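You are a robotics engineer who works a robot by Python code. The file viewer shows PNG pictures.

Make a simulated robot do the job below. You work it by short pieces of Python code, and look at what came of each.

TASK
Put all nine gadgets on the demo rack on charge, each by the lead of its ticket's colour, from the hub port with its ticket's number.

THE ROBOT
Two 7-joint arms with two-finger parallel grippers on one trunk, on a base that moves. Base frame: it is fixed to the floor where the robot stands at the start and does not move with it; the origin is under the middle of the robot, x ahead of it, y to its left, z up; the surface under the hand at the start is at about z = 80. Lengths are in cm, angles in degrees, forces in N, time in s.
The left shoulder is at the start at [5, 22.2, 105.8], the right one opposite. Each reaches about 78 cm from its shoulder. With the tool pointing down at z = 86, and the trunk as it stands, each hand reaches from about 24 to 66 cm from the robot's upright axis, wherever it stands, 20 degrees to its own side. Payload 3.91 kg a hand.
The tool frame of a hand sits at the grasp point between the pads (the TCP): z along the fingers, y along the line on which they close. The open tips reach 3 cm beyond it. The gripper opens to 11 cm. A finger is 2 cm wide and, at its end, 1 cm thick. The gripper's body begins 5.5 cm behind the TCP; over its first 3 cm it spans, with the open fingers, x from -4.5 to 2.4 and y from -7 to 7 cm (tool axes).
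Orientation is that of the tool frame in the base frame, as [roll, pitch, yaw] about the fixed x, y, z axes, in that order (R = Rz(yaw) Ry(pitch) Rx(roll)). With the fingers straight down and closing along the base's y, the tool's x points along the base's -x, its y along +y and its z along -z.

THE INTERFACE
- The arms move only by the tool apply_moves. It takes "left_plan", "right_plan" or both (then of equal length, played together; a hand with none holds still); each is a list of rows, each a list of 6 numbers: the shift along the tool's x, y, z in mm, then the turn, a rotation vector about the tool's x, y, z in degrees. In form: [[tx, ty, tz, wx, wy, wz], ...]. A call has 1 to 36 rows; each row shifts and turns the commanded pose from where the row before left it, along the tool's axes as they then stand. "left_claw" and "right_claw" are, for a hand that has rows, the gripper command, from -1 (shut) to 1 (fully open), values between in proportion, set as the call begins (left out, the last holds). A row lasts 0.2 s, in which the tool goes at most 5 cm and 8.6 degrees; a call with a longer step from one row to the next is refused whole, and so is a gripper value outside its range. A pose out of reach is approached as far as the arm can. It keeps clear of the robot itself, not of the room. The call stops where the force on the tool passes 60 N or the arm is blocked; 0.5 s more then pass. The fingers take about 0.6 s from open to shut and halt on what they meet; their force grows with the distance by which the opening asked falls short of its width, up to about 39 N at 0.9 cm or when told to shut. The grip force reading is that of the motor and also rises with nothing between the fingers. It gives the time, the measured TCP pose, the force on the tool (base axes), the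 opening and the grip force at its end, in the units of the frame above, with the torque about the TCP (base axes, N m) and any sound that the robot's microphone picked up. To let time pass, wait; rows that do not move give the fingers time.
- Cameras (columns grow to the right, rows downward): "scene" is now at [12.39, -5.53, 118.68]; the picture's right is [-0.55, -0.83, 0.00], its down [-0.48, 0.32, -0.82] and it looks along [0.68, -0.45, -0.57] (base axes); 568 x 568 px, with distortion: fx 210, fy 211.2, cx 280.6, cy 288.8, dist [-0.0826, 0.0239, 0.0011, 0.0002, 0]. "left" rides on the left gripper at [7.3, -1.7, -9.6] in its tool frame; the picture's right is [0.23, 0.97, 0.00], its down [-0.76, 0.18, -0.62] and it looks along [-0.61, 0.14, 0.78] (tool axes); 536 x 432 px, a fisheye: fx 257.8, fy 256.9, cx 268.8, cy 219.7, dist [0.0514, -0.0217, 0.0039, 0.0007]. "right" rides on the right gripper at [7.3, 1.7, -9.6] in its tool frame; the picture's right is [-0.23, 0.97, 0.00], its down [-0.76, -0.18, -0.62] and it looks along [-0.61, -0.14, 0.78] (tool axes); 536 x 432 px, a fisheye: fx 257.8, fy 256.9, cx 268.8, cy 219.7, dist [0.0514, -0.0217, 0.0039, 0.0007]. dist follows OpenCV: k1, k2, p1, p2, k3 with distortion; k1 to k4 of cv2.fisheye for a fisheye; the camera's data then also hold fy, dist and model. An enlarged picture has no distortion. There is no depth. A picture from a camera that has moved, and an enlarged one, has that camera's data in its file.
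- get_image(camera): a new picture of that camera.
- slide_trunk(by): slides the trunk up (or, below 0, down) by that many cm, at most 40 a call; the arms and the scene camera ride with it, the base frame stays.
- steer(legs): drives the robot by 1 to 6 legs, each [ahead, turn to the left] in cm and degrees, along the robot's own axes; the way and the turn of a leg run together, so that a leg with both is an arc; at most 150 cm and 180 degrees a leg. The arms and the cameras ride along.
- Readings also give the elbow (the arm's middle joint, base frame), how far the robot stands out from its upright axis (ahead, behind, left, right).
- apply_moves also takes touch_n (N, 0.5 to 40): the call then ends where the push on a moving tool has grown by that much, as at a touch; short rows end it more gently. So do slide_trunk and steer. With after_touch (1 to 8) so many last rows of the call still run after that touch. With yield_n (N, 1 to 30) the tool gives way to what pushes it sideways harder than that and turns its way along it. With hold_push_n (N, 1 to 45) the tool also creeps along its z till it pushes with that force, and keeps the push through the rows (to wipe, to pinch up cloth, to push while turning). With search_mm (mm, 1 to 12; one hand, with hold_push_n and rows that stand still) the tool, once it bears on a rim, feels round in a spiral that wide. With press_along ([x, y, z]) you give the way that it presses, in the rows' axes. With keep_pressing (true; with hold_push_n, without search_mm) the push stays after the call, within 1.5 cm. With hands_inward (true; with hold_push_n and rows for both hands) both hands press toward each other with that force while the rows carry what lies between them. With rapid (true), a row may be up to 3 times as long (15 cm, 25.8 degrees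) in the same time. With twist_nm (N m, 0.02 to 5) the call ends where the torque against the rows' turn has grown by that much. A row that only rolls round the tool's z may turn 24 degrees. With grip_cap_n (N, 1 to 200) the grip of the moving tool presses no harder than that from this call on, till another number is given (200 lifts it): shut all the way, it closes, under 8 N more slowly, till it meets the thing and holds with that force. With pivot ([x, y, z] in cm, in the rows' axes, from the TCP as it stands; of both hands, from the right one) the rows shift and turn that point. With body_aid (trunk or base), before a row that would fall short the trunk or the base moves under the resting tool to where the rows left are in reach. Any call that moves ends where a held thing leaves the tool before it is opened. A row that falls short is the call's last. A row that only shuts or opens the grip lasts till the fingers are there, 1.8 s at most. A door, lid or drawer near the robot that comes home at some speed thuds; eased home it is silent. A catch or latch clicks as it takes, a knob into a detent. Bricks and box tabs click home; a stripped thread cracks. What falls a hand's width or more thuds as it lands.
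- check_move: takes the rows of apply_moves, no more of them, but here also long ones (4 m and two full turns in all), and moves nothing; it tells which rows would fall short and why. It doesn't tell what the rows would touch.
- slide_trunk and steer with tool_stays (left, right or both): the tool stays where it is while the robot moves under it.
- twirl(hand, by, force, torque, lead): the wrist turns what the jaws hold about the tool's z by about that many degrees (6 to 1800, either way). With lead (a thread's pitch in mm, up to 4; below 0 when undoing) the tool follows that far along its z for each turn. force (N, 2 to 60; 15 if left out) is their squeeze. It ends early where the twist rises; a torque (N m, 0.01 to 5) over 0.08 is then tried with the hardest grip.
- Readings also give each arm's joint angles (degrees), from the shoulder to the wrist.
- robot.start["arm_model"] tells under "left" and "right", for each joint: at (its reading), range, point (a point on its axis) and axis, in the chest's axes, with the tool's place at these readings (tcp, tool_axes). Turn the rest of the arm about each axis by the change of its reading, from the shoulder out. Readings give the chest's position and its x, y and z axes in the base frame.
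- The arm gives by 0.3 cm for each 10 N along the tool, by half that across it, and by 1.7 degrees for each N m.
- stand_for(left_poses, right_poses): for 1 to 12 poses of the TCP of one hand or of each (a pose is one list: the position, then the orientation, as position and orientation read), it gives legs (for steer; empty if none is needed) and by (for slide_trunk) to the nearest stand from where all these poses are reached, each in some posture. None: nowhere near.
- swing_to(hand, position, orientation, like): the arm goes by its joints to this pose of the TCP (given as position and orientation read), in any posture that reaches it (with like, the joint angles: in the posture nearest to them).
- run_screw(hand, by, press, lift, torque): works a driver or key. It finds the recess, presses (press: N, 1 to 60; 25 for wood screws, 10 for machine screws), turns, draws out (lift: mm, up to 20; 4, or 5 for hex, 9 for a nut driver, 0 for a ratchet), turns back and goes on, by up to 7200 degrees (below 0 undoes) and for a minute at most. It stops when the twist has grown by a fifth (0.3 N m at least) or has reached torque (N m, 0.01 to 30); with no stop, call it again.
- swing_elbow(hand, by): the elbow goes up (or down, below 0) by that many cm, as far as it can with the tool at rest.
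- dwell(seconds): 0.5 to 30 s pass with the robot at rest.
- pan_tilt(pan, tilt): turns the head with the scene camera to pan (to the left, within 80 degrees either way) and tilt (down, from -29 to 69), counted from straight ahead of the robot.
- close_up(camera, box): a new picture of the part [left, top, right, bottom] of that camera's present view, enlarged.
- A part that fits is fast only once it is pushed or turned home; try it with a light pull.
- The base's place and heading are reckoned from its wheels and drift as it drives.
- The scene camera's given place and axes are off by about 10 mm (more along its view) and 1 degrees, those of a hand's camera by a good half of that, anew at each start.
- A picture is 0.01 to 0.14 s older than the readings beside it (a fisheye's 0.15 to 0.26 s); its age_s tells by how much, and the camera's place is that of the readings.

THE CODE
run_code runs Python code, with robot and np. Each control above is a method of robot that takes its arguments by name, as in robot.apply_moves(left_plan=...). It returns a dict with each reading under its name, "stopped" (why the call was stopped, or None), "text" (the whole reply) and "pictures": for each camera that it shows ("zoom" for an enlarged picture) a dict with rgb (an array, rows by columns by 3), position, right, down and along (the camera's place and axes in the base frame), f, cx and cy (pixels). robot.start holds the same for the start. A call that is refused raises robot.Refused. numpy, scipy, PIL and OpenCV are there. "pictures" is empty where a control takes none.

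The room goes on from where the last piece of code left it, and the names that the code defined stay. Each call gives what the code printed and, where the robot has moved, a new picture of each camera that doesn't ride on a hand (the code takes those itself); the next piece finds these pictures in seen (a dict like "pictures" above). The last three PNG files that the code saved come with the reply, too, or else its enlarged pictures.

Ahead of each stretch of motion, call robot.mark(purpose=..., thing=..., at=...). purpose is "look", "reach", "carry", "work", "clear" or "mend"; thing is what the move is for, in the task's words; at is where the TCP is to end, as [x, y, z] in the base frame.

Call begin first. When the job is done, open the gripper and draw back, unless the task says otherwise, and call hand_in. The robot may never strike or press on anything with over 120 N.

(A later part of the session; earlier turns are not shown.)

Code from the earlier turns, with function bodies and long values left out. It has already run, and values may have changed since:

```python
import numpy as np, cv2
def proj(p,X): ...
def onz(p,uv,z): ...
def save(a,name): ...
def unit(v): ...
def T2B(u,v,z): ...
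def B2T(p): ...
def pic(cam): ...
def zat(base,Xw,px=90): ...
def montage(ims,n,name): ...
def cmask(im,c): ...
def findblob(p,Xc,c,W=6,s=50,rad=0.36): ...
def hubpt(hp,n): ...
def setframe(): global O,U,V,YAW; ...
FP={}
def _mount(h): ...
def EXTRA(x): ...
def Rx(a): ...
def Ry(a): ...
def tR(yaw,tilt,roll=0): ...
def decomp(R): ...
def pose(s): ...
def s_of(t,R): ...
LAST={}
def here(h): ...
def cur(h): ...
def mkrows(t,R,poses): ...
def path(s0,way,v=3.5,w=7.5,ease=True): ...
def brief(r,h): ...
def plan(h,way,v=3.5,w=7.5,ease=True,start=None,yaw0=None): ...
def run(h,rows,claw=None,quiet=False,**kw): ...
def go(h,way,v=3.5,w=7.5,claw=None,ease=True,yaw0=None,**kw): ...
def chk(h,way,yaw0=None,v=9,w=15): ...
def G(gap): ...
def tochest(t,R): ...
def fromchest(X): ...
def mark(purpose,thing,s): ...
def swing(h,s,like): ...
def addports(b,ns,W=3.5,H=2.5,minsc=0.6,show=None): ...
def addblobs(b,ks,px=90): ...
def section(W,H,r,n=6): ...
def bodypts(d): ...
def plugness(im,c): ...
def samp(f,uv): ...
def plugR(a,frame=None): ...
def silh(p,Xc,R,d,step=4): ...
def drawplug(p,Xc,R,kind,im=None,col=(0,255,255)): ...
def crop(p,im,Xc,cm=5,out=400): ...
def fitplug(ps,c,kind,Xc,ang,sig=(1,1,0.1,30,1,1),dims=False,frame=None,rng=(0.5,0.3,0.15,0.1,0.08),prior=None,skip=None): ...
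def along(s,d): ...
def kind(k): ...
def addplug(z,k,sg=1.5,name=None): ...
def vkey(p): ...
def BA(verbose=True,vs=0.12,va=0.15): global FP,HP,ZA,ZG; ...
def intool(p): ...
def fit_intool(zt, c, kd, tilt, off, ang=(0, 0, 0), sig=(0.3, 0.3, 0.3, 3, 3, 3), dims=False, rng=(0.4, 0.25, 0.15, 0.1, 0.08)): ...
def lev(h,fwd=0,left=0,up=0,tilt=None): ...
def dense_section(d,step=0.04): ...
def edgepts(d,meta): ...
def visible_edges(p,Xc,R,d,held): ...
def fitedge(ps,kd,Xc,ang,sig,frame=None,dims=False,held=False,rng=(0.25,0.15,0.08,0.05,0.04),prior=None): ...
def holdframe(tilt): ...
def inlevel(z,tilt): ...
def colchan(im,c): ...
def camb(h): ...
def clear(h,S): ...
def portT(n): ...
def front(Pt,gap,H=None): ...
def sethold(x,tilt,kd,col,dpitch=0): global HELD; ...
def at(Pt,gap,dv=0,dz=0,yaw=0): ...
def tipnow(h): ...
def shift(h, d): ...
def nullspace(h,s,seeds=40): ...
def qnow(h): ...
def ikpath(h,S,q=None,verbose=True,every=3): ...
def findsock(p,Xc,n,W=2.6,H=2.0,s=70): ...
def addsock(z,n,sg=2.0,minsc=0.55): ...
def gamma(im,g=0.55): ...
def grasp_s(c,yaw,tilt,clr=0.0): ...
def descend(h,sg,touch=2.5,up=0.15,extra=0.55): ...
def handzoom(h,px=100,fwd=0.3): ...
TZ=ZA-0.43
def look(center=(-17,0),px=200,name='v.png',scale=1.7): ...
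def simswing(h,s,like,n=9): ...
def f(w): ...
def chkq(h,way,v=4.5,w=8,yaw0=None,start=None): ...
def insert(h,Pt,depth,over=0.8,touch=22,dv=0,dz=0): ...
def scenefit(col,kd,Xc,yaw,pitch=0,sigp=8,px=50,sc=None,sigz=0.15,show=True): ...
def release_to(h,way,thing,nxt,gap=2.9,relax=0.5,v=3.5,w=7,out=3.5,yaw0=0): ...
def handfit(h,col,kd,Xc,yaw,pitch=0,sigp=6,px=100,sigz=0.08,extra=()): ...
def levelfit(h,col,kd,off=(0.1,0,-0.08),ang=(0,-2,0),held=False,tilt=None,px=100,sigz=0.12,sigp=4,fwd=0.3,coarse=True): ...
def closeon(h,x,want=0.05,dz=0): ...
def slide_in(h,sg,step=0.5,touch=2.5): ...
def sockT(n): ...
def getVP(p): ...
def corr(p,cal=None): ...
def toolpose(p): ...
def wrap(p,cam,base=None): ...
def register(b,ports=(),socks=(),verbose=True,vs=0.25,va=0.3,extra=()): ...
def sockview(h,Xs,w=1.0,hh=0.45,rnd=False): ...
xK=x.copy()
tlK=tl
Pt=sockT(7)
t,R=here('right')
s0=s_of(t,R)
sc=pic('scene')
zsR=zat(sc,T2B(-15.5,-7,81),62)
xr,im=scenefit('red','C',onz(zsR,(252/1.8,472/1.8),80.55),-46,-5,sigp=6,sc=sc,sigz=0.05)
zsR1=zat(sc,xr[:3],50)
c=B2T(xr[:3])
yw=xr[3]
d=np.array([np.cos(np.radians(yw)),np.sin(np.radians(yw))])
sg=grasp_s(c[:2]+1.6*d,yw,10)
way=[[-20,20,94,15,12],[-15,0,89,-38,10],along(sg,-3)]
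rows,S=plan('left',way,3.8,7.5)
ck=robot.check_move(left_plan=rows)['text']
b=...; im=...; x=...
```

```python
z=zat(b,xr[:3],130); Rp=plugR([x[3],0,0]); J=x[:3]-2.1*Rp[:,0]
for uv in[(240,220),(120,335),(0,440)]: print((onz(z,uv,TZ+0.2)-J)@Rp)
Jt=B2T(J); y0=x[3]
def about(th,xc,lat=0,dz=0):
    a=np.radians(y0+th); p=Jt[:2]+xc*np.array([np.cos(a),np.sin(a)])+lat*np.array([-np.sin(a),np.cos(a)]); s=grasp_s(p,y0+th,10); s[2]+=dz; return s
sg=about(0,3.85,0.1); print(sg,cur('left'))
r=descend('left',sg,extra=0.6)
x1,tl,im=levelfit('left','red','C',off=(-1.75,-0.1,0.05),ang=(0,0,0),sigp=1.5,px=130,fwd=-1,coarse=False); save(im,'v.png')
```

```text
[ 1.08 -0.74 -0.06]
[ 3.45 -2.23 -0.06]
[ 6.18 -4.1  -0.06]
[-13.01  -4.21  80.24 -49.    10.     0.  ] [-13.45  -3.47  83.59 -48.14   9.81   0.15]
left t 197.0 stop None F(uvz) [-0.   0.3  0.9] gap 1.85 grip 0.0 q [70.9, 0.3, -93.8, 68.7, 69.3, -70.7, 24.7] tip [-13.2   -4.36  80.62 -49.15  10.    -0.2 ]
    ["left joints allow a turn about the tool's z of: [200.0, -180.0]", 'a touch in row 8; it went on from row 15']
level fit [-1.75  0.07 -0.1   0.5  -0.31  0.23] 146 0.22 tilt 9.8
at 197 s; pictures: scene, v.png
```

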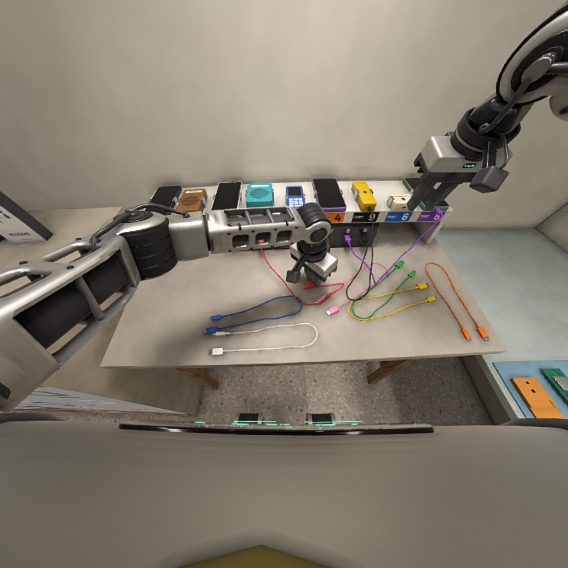

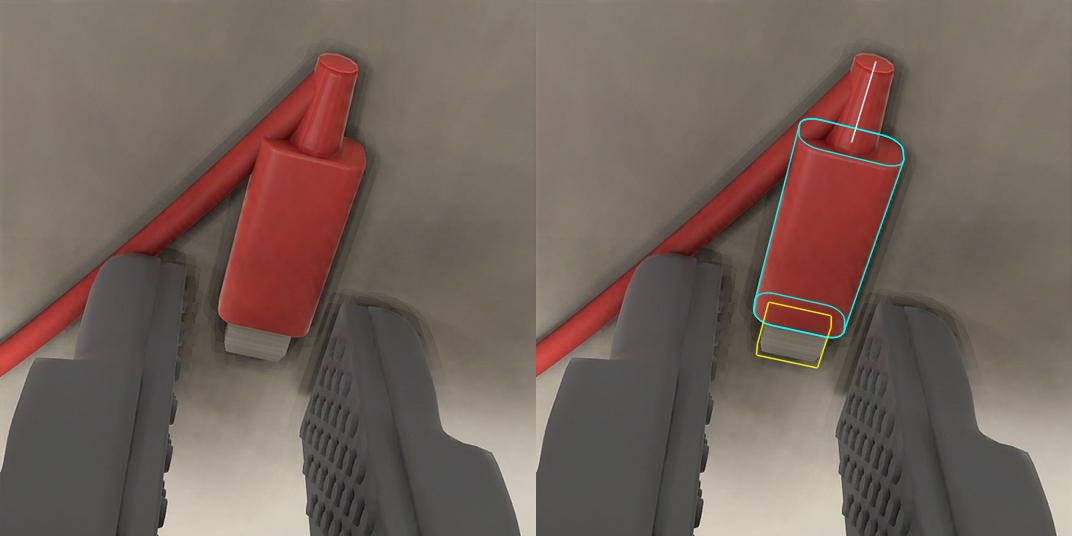

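```python
s0=cur('left'); y0=s0[3]; a=np.radians(y0); Jt=np.r_[s0[:2]-3.78*np.array([np.cos(a),np.sin(a)])+0.05*np.array([-np.sin(a),np.cos(a)]),0]
def about(th,xc,zt):
    a=np.radians(y0+th); p=Jt[:2]+xc*np.array([np.cos(a),np.sin(a)]); return np.array([p[0],p[1],zt,y0+th,s0[4],0])
z0=s0[2]
way=[about(2,3.8,z0+0.1),about(7,3.7,z0+0.08),about(12,3.45,z0-0.05),about(18,3.05,z0-0.15),about(24,2.7,z0-0.2),about(30,2.4,z0-0.2),about(35,2.15,z0-0.2),about(38,2.05,z0-0.2)]
t,R=here('left'); mark('work','red lead, gadget plug: swing it clear of its cable',way[-1])
r=run('left',mkrows(t,R,[pose(s) for s in way]),touch_n=3)
x1,tl,im=levelfit('left','red','C',off=(0.05,-0.3,0.05),ang=(0,0,0),sigp=1.5,px=110,fwd=0,coarse=True); save(im,'v.png')
```

```text
left t 199.0 stop None F(uvz) [-0.4 -0.3 -0.6] gap 1.85 grip 0.1 q [69.1, 2.4, -92.8, 74.2, 61.4, -76.9, 67.0] tip [-13.56  -1.9   80.4  -10.85  10.1   -0.2 ]
    ["left joints allow a turn about the tool's z of: [240.0, -140.0]"]
level fit [ -0.59   0.03   0.07 -21.84  -1.06   1.42] 139 0.3 tilt 10.0
at 199 s; pictures: scene, v.png
```

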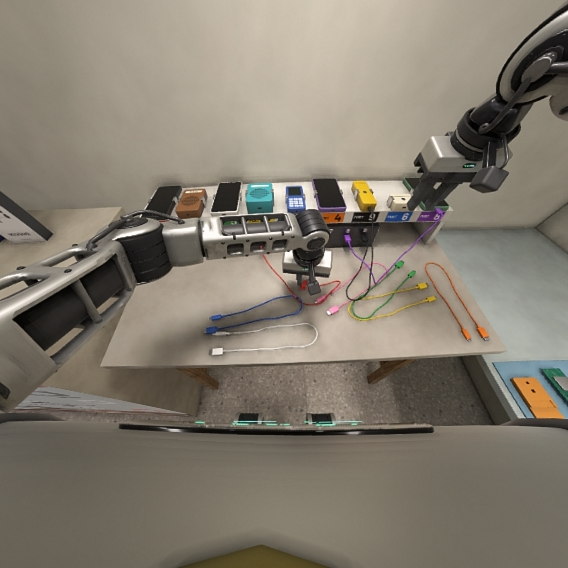

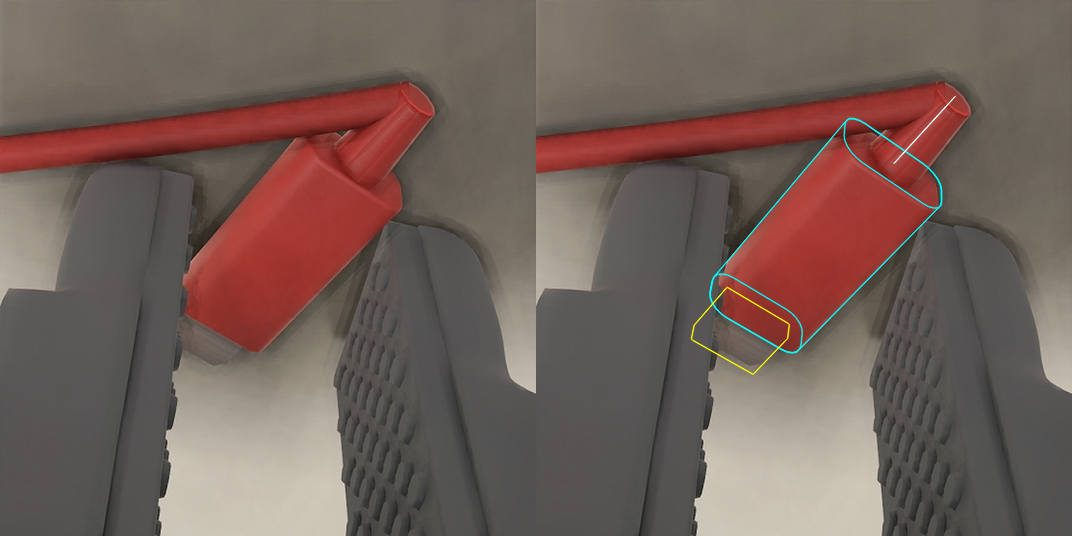

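```python
mark('reach','red lead, gadget plug',cur('left'))
r=run('left',[[0]*6]*2,claw=G(1.33))
x1,tl,im=levelfit('left','red','C',off=(-0.5,0,0.05),ang=(-4,0,0),sigp=1.5,px=100,fwd=0,coarse=False); save(im,'v.png')
```

```text
left t 199.8 stop None F(uvz) [1.1 0.2 0. ] gap 1.37 grip 0.0 q [69.1, 2.3, -92.7, 74.1, 61.4, -76.9, 67.0] tip [-13.57  -1.96  80.4  -10.85  10.1   -0.2 ]
    ["left joints allow a turn about the tool's z of: [240.0, -140.0]"]
level fit [-0.54  0.05  0.09 -0.71  2.69  0.39] 84 0.21 tilt 10.0
at 200 s; pictures: scene, v.png
```

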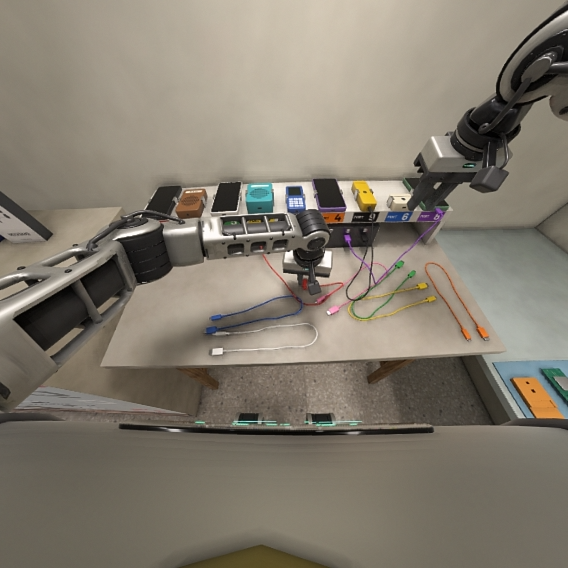

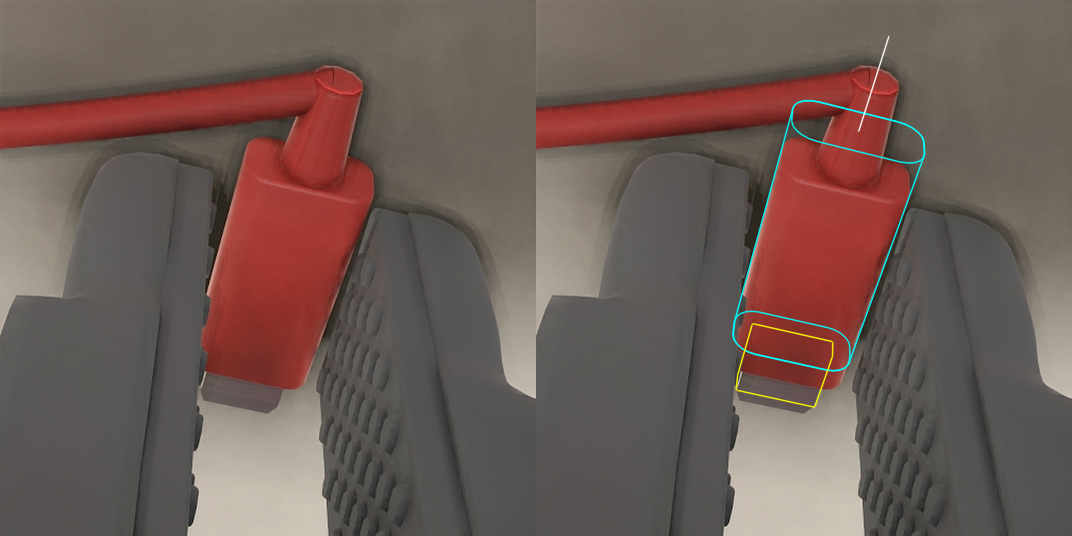

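```python
x1,tl,im0=levelfit('left','red','C',off=(-0.15,0.02,0.05),ang=(-3,-3,0),sigp=3,px=100,fwd=0,coarse=False,sigz=0.08)
d=float(np.clip(x1[0]-0.12,-0.35,0))
r=run('left',[lev('left',d,0,0,tl)],quiet=True)
r=run('left',[[0]*6]*2,claw=-1)
x,tl,im=levelfit('left','red','C',off=(x1[0]-d,0,x1[2]),ang=(0,x1[4],0),sigp=3,px=85,fwd=0,held=True,sigz=0.08); save(np.vstack([im0,im]),'v.png'); xR=x.copy(); tlR=tl
```

```text
level fit [-0.17  0.05  0.04  0.18 -1.88  0.83] 141 0.29 tilt 10.0
left t 201.1 stop None F(uvz) [-0.4 -0.1  0.1] gap 1.1 grip 39.2 q [69.0, 2.7, -92.8, 75.3, 61.2, -77.1, 67.6] tip [-13.94  -1.7   80.51 -10.85  10.1   -0.2 ]
    ["left joints allow a turn about the tool's z of: [240.0, -140.0]"]
level fit [ 0.13 -0.01  0.01  0.16 -1.09 -0.09] 57 0.54 tilt 10.2
at 201 s; pictures: scene, v.png
```

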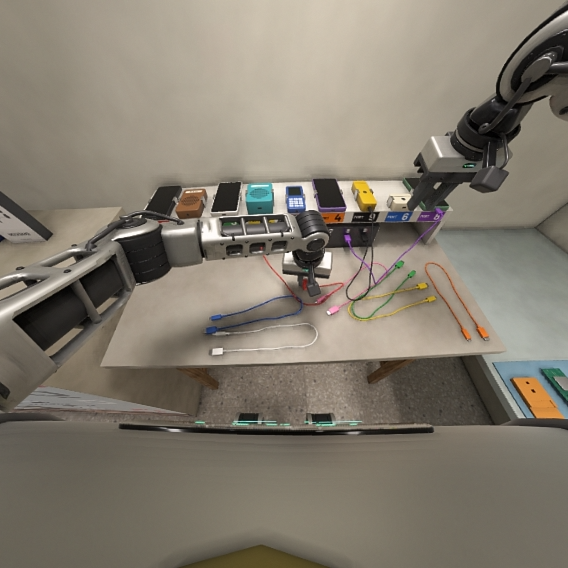

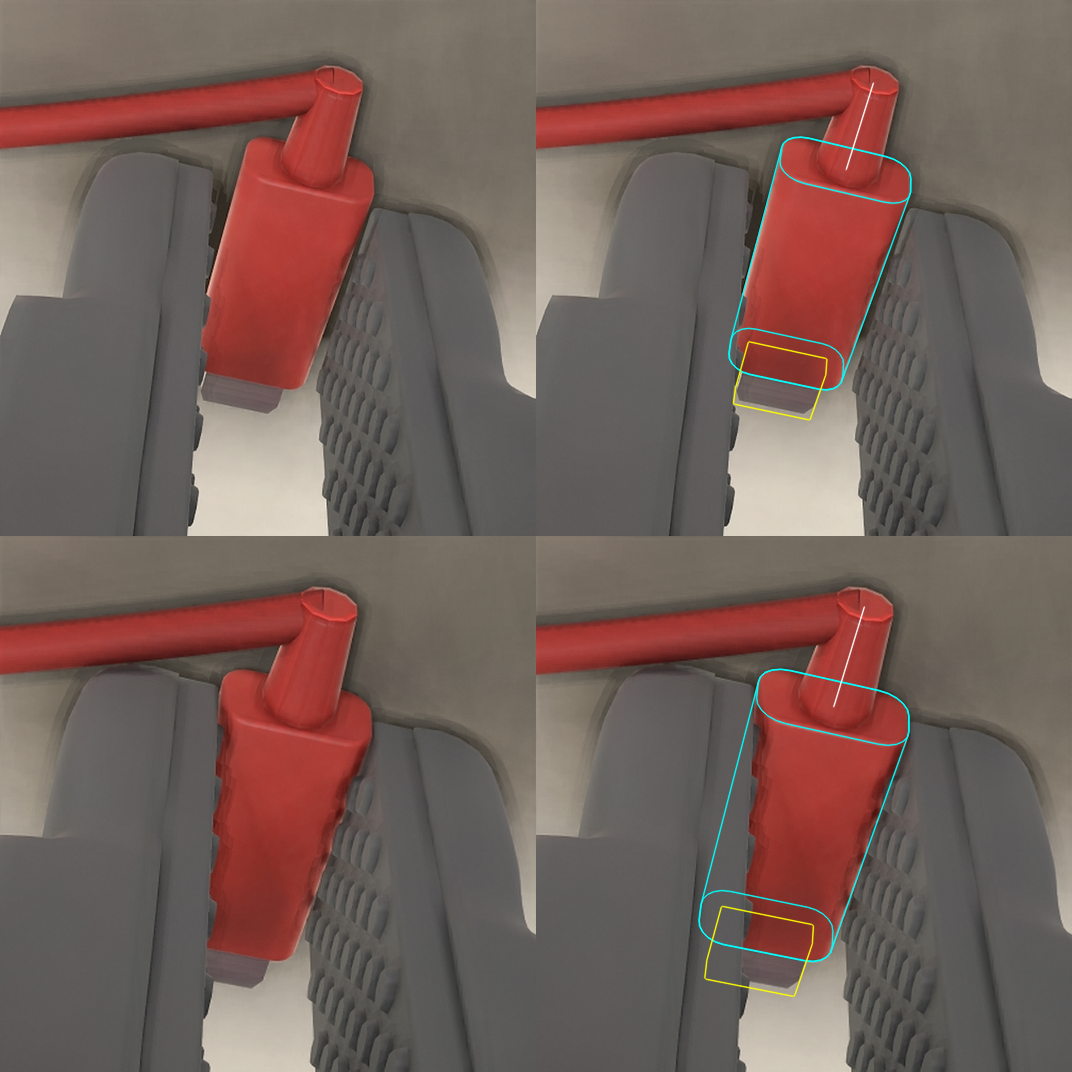

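```python
x=np.array([0.11,-0.01,0.03,0,0,0]); sethold(x,tlR,'C','red'); Pt=sockT(1); s1=at(Pt,0.7); print(s1)
s0=cur('left')
way=[s0+[-0.3,0,3,0,0,0],[-18,1,92,-8,12],[-22,11,96,-4,14],[-18,27,96,0,12],s1+[-4,-1,0.3,0,0,0],s1]
rows,S=plan('left',way,2.6,6); c=robot.check_move(left_plan=rows)['text']; print(len(rows),c); ikpath('left',S,every=4)
mark('carry','red lead, gadget plug to the gadget with the red ticket',at(Pt,-0.7))
if 'every row' in c:
    r=run('left',rows)
    b=pic('left'); LAST['left']=b; ims=register(b,[1,2],[2,3]); print(cur('left'),s1)
    x,tl,im=levelfit('left','red','C',off=xR[:3],ang=(0,-1,0),sigp=2,px=90,held=True,sigz=0.05,tilt=tlR,fwd=1.0)
    montage([b['rgb'],im[:,536:],sockview('left',FP['g1'],1.08,0.5)],3,'v.png'); look((-17,12),190,'v2.png',1.5)
```

```text
[-2.69 39.14 94.15 -0.   10.19  0.  ]
26 every row is in reach
  [-14.  -2.  81. -11.  10.] [ 70.   3. -92.  76.  61. -79.  68.] e0.0 elb [-26.  26. 107.] wr [-18.  -1. 103.]
  [-17.  -0.  90.  -9.  11.] [ 82.   9. -93.  94.  71. -85.  80.] e0.0 elb [-24.  29. 114.] wr [-21.   1. 112.]
  [-21.   7.  95.  -5.  14.] [ 95.  22. -97. 117.  78. -84.  92.] e0.0 elb [-25.  36. 120.] wr [-26.   8. 117.]
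  [-21.  17.  96.  -2.  14.] [ 97.  43. -98. 128.  78. -83.  86.] e0.0 elb [-30.  46. 120.] wr [-26.  17. 117.]
  [-18.  27.  96.  -0.  12.] [ 93.  60. -94. 124.  79. -83.  67.] e0.0 elb [-36.  52. 118.] wr [-23.  27. 118.]
  [-12.  34.  95.  -0.  11.] [ 87.  65. -88. 107.  81. -82.  45.] e0.0 elb [-38.  53. 117.] wr [-16.  34. 117.]
  [-4. 39. 94. -0. 10.] [ 84.  55. -85.  80.  82. -81.  28.] e0.0 elb [-34.  50. 116.] wr [ -8.  39. 116.]
  [-3. 39. 94. -0. 10.] [ 84.  53. -84.  76.  82. -81.  25.] e0.0 elb [-34.  50. 116.] wr [ -7.  39. 116.]
left t 206.8 stop None F(uvz) [ 0.7 -0.  -0.8] gap 1.1 grip 39.3 q [79.3, 51.9, -76.4, 75.4, 78.0, -84.0, 24.3] tip [-2.44 39.13 94.18 -0.48 10.3   0.2 ]
    ["left joints allow a turn about the tool's z of: [190.0, -150.0]"]
reg ['p1', 'p2', 'g3'] [ 0.11  0.06 -0.1 ] [-0.07  0.21  0.07] max err 0.005
[-2.39 39.03 93.99 -0.48 10.01  0.03] [-2.69 39.14 94.15 -0.   10.19  0.  ]
level fit [ 0.13 -0.01  0.   -0.12 -0.87 -0.05] 53 0.47 tilt 10.2
at 207 s; pictures: scene, v.png, v2.png
```

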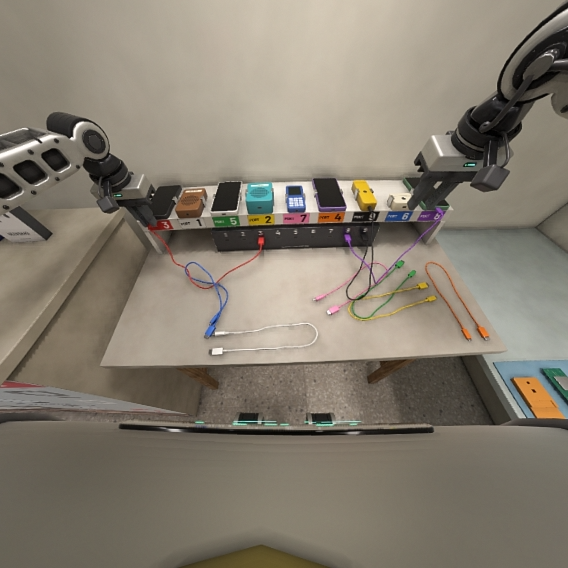

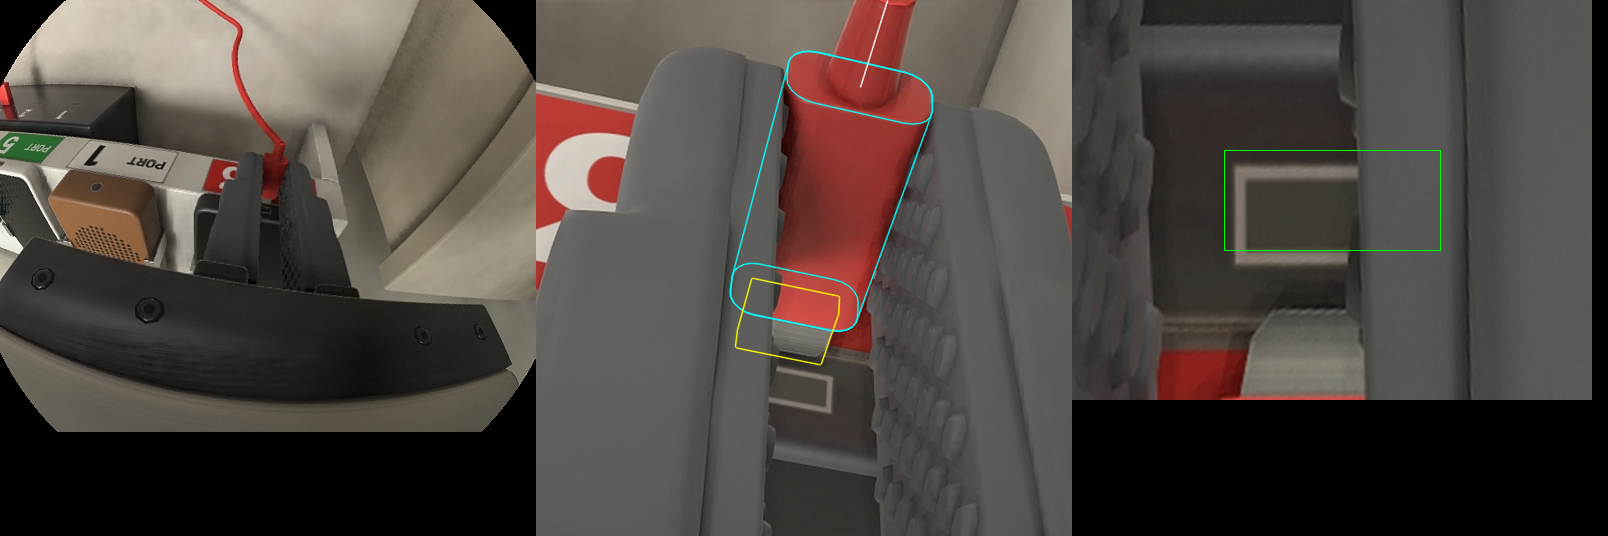

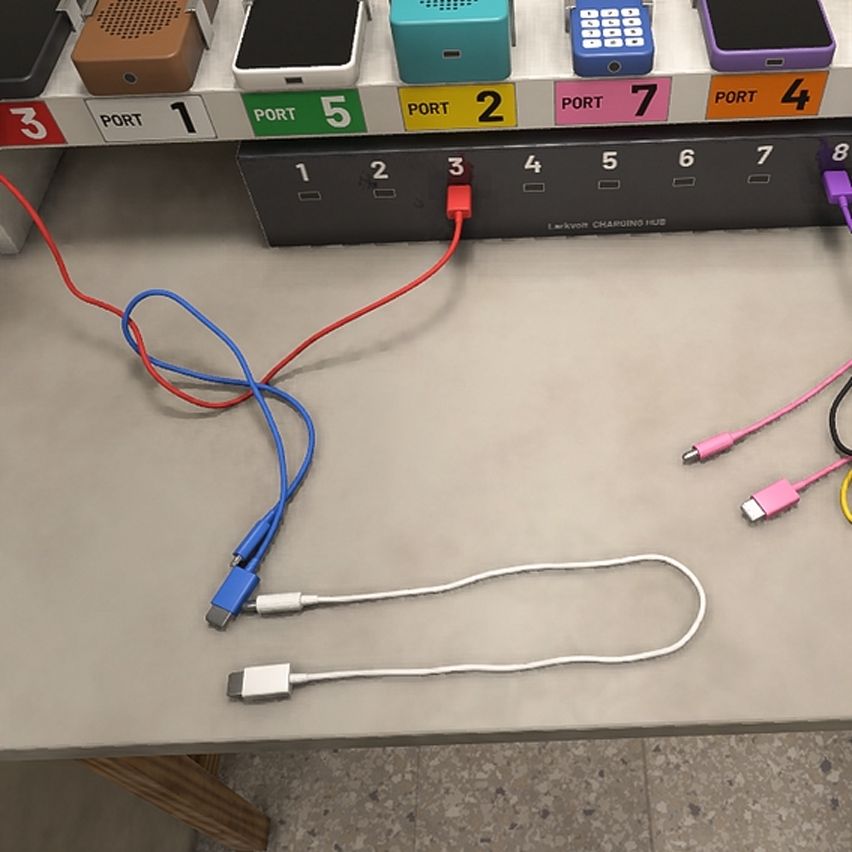

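```python
x=np.array([0.11,-0.01,0.03,0,0,0]); sethold(x,tlR,'C','red'); Pt=sockT(1)+[0,-0.055,-0.07]; print(tipnow('left')-Pt)
mark('work','red lead, gadget plug into its gadget',at(Pt,-0.7))
r=insert('left',Pt,0.68,over=0.7,touch=20)
b=pic('left'); LAST['left']=b; register(b,[1,2],[2,3]); print(tipnow('left')-Pt,cur('left'))
x,tl,im=levelfit('left','red','C',off=xR[:3],ang=(0,-1,0),sigp=2,px=90,held=True,sigz=0.05,tilt=tlR,fwd=1.0); save(im,'v.png')
sc=pic('scene'); z=zat(sc,T2B(-19,24,81),100); save(cv2.resize(z['rgb'],None,fx=1.9,fy=1.9,interpolation=cv2.INTER_CUBIC),'v2.png'); zB=z
```

```text
[-0.4  -0.07 -0.09]
left t 209.3 stop None F(uvz) [-13.2  -2.4  -0.2] gap 1.1 grip 39.0 q [80.4, 48.5, -77.5, 69.0, 78.8, -84.4, 21.8] tip [-1.22 39.22 94.34 -0.01  8.9   0.  ]
    ["left joints allow a turn about the tool's z of: [190.0, -150.0]", 'heard: snap']
   torque [0.08, 0.38, -0.04] tip-port (unregistered) [ 0.66 -0.01  0.1 ]
reg ['p1', 'p2'] [ 0.1   0.13 -0.08] [ 0.07 -0.06  0.1 ] max err 0.001
[0.69 0.11 0.17] [-1.3  39.2  94.29 -0.    9.04  0.13]
level fit [ 0.11 -0.01 -0.   -0.01 -2.75 -0.15] 50 0.36 tilt 10.2
at 209 s; pictures: scene, v.png, v2.png
```

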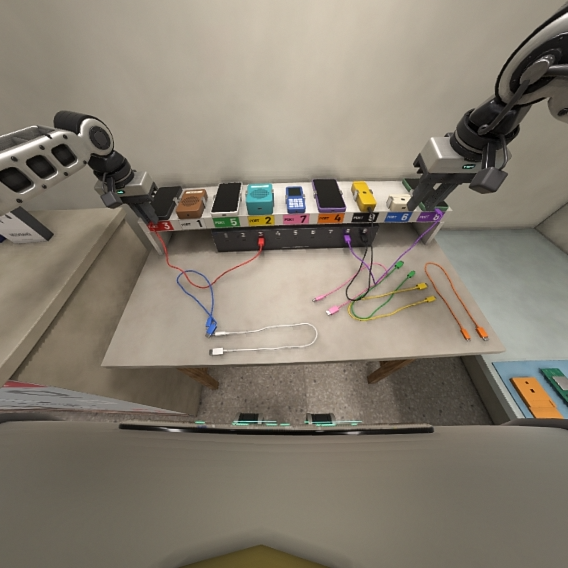

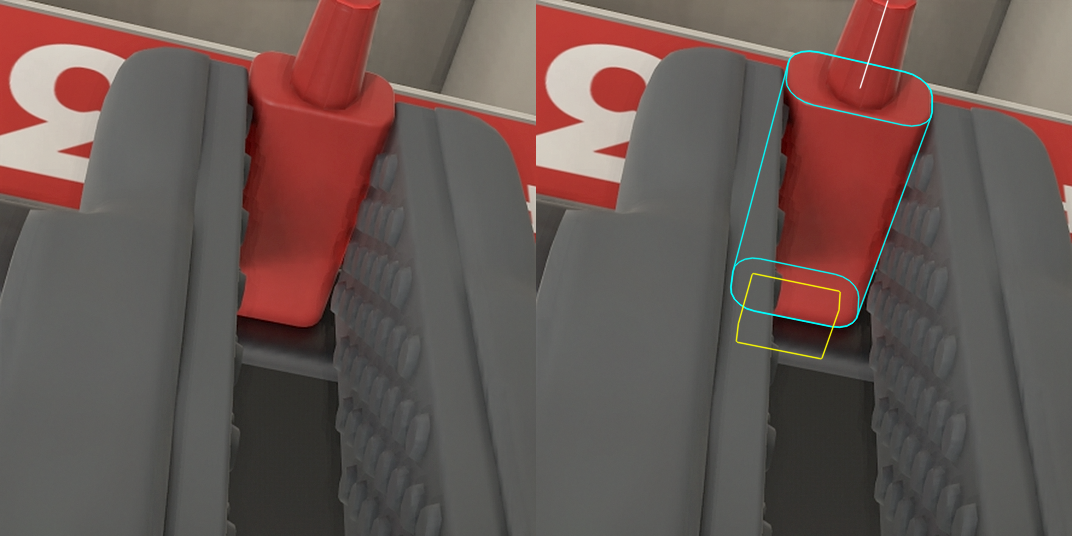

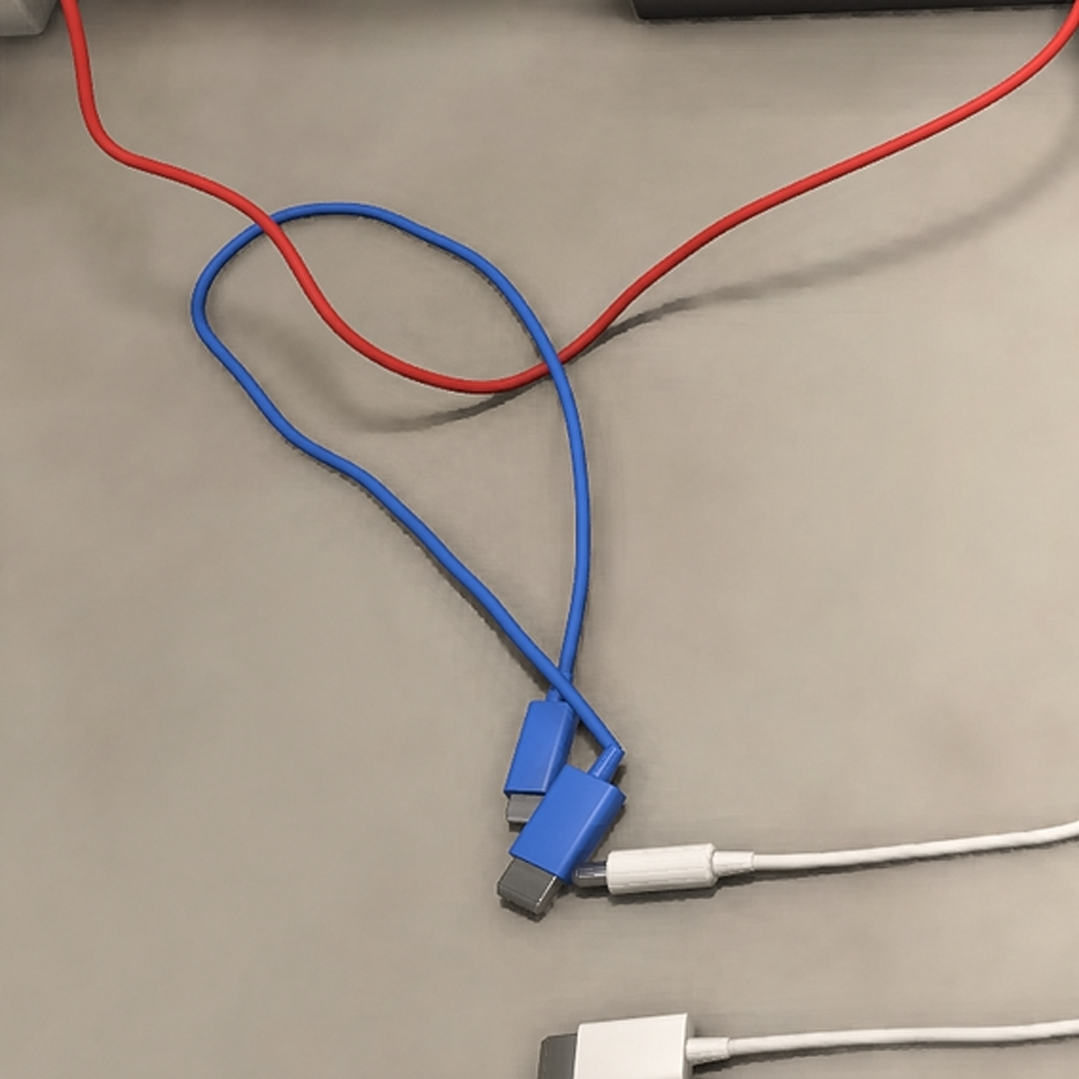

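```python
for uv in[(568,668),(580,600),(584,530),(578,440)]: print(B2T(onz(zB,np.array(uv)/1.9,TZ+0.18)))
pc=B2T(onz(zB,np.array((583,560))/1.9,TZ+0.18)); d=B2T(onz(zB,np.array((584,520))/1.9,TZ+0.18))-B2T(onz(zB,np.array((580,600))/1.9,TZ+0.18)); yw=np.degrees(np.arctan2(d[1],d[0])); print(pc,yw)
sg=grasp_s(pc[:2],yw,0)
r=release_to('left',[[-10,34,98,3,7],[-18,24,90,yw,1],along(sg,-3)],'red lead, gadget plug','blue lead, cable near its gadget plug',gap=1.9,relax=0.6,out=2.5)
b=pic('left'); LAST['left']=b; print(cur('left'),along(sg,-3))
z=zat(b,T2B(*pc),170); im=z['rgb'].copy(); cv2.drawMarker(im,tuple(int(a) for a in proj(z,T2B(*pc))),(0,255,0),0,14,1)
montage([b['rgb'],im],2,'v.png')
```

```text
[-22.53  23.35  80.25]
[-20.58  23.35  80.25]
[-18.49  23.58  80.25]
[-15.64  24.18  80.25]
[-19.4   23.46  80.25] 6.485448122096127
body max u -13.5, body/camera min z 91.6, tips min z 83.07
left t 213.6 stop None F(uvz) [ 0.1 -0.6 -0.5] gap 1.88 grip 0.0 q [66.2, 49.2, -85.6, 110.7, 70.2, -82.2, 71.2] tip [-19.56  23.28  83.24   6.78   0.6   -0.4 ]
    ["left joints allow a turn about the tool's z of: [240.0, -100.0]"]
[-19.61  23.15  83.11   6.78   0.35  -0.36] [-19.4   23.46  83.07   6.49   0.     0.  ]
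at 214 s; pictures: scene, v.png
```

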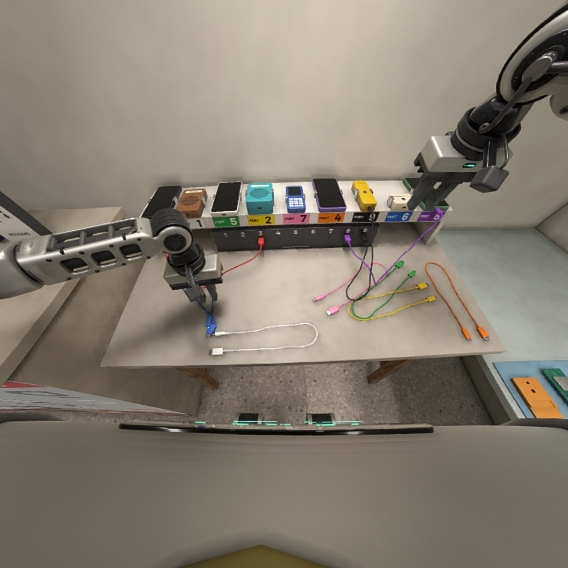

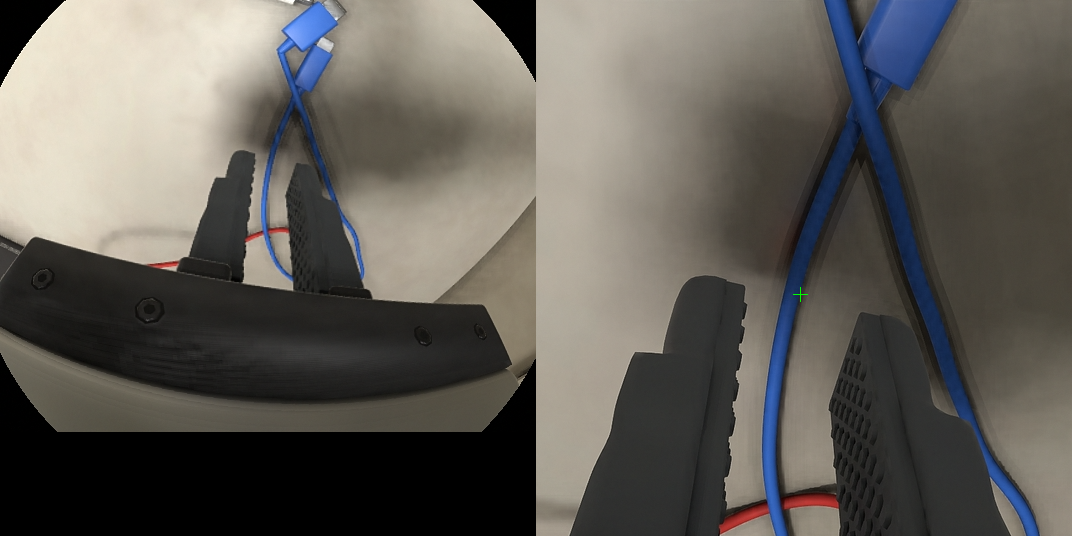

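```python
p1=B2T(onz(z,(254,305),TZ+0.2)); p2=B2T(onz(z,(241,370),TZ+0.22)); p3=B2T(onz(z,(382,285),TZ+0.2)); print(p1,p2,p3)
d=unit(p2[:2]-p1[:2]); yw=np.degrees(np.arctan2(d[1],d[0])); c=p1[:2]+0.75*d+0.1*np.array([d[1],-d[0]]); sg=grasp_s(c,yw,0); print(sg)
r=descend('left',sg,up=0.08,extra=0.6)
z,s=handzoom('left',130,-0.5); im1=z['rgb']
save(im1,'v.png')
```

```text
[-19.11  23.33  80.27] [-17.5   23.61  80.29] [-20.49  25.71  80.27]
[-18.35  23.36  80.07  10.05   0.     0.  ]
left t 217.2 stop None F(uvz) [ 0.4 -0.5  0.8] gap 1.88 grip 0.2 q [63.3, 46.5, -86.3, 104.2, 68.1, -79.5, 71.1] tip [-18.02  23.43  80.03   9.89   0.1   -0.1 ]
    ["left joints allow a turn about the tool's z of: [250.0, -130.0]", 'a touch in row 12; it went on from row 14']
at 217 s; pictures: scene, v.png
```

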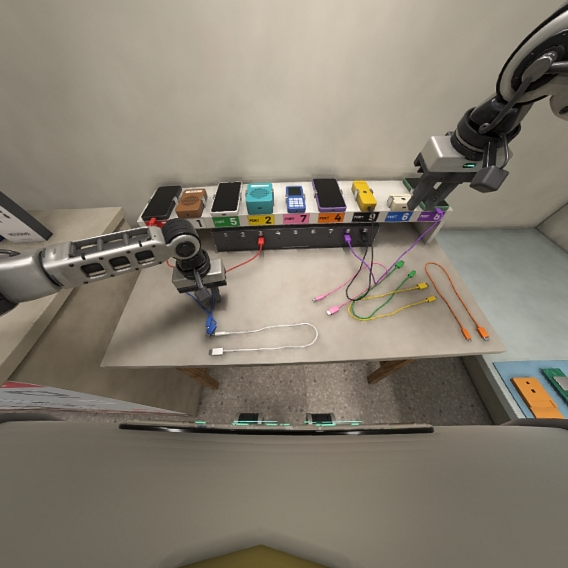

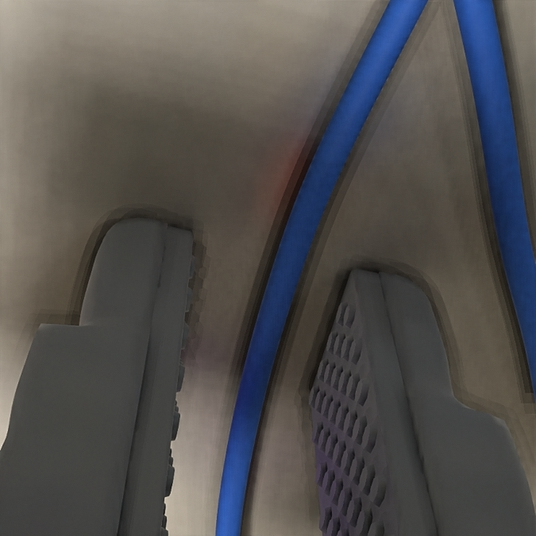

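```python
r=run('left',[[0]*6]*4,claw=-1,grip_cap_n=15)
mark('carry','blue lead, gadget end to the free middle of the table',[-12,-2,80.5,80,0])
s0=cur('left')
way=[s0+[0.3,-0.3,2.5,0,0,0],[-15.5,17,90,25,0],[-14,8,91,55,0]]
print(chkq('left',way+[[-13,-4,90,80,0],[-13,1,80.6,80,0]]))
r=go('left',way,v=2,w=6)
sc=pic('scene'); z=zat(sc,T2B(-17,18,81),150); b=pic('left'); montage([z['rgb'],b['rgb']],2,'v.png')
```

```text
left t 218.8 stop None F(uvz) [-0.1  0.7 -1. ] gap 0.27 grip 17.0 q [63.4, 46.5, -86.3, 104.2, 68.1, -79.5, 71.1] tip [-18.02  23.45  80.05   9.89   0.1   -0.1 ]
    ["left joints allow a turn about the tool's z of: [250.0, -130.0]"]
every row is in reach
left t 221.8 stop None F(uvz) [-0.3 -0.1  0.1] gap 0.27 grip 17.7 q [74.4, 18.3, -78.0, 88.5, 75.0, -96.5, 125.1] tip [-14.01   7.97  90.94  55.09  -0.     0.  ]
    ["left joints allow a turn about the tool's z of: [290.0, -50.0]"]
at 222 s; pictures: scene, v.png
```

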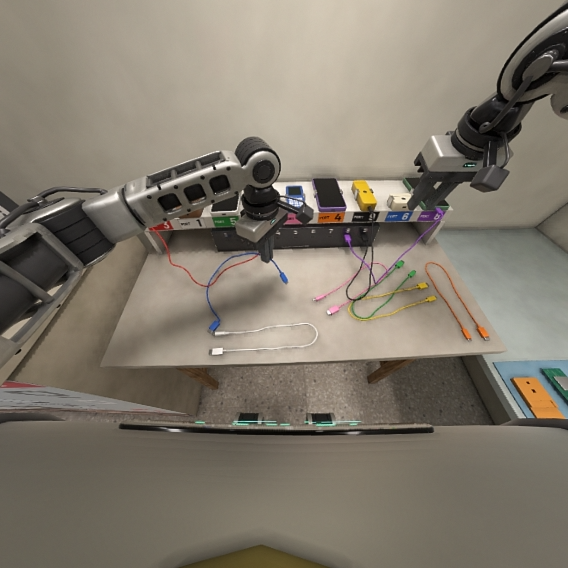

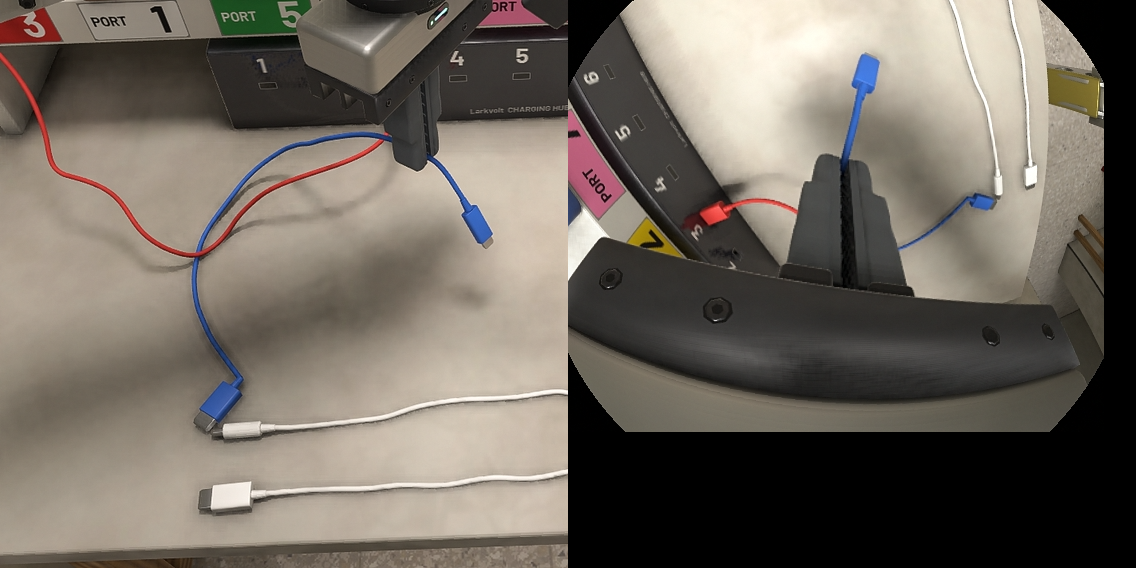

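```python
way=[[-12.5,-2,90,74,0],[-11.5,-6,87.5,82,0],[-11.5,-5.5,85,83,0],[-11.5,-3.5,82.3,83,0],[-11.5,-2,80.7,83,0]]
rows,S=plan('left',way,1.6,6); c=robot.check_move(left_plan=rows)['text']; print(len(rows),c); clear('left',S)
if 'every row' in c:
    r=run('left',rows)
    sc=pic('scene'); z=zat(sc,T2B(-15,10,81),190); b=pic('left'); montage([z['rgb'],b['rgb']],2,'v.png')
```

```text
16 every row is in reach
body max u -3.9, body/camera min z 89.2, tips min z 80.70
left t 225.6 stop None F(uvz) [-1.   0.2  0.3] gap 0.27 grip 17.4 q [67.7, -4.8, -83.4, 54.8, 66.9, -83.8, 144.5] tip [-11.46  -1.97  80.85  82.79   0.    -0.2 ]
    ["left joints allow a turn about the tool's z of: [310.0, -30.0]"]
at 226 s; pictures: scene, v.png
```

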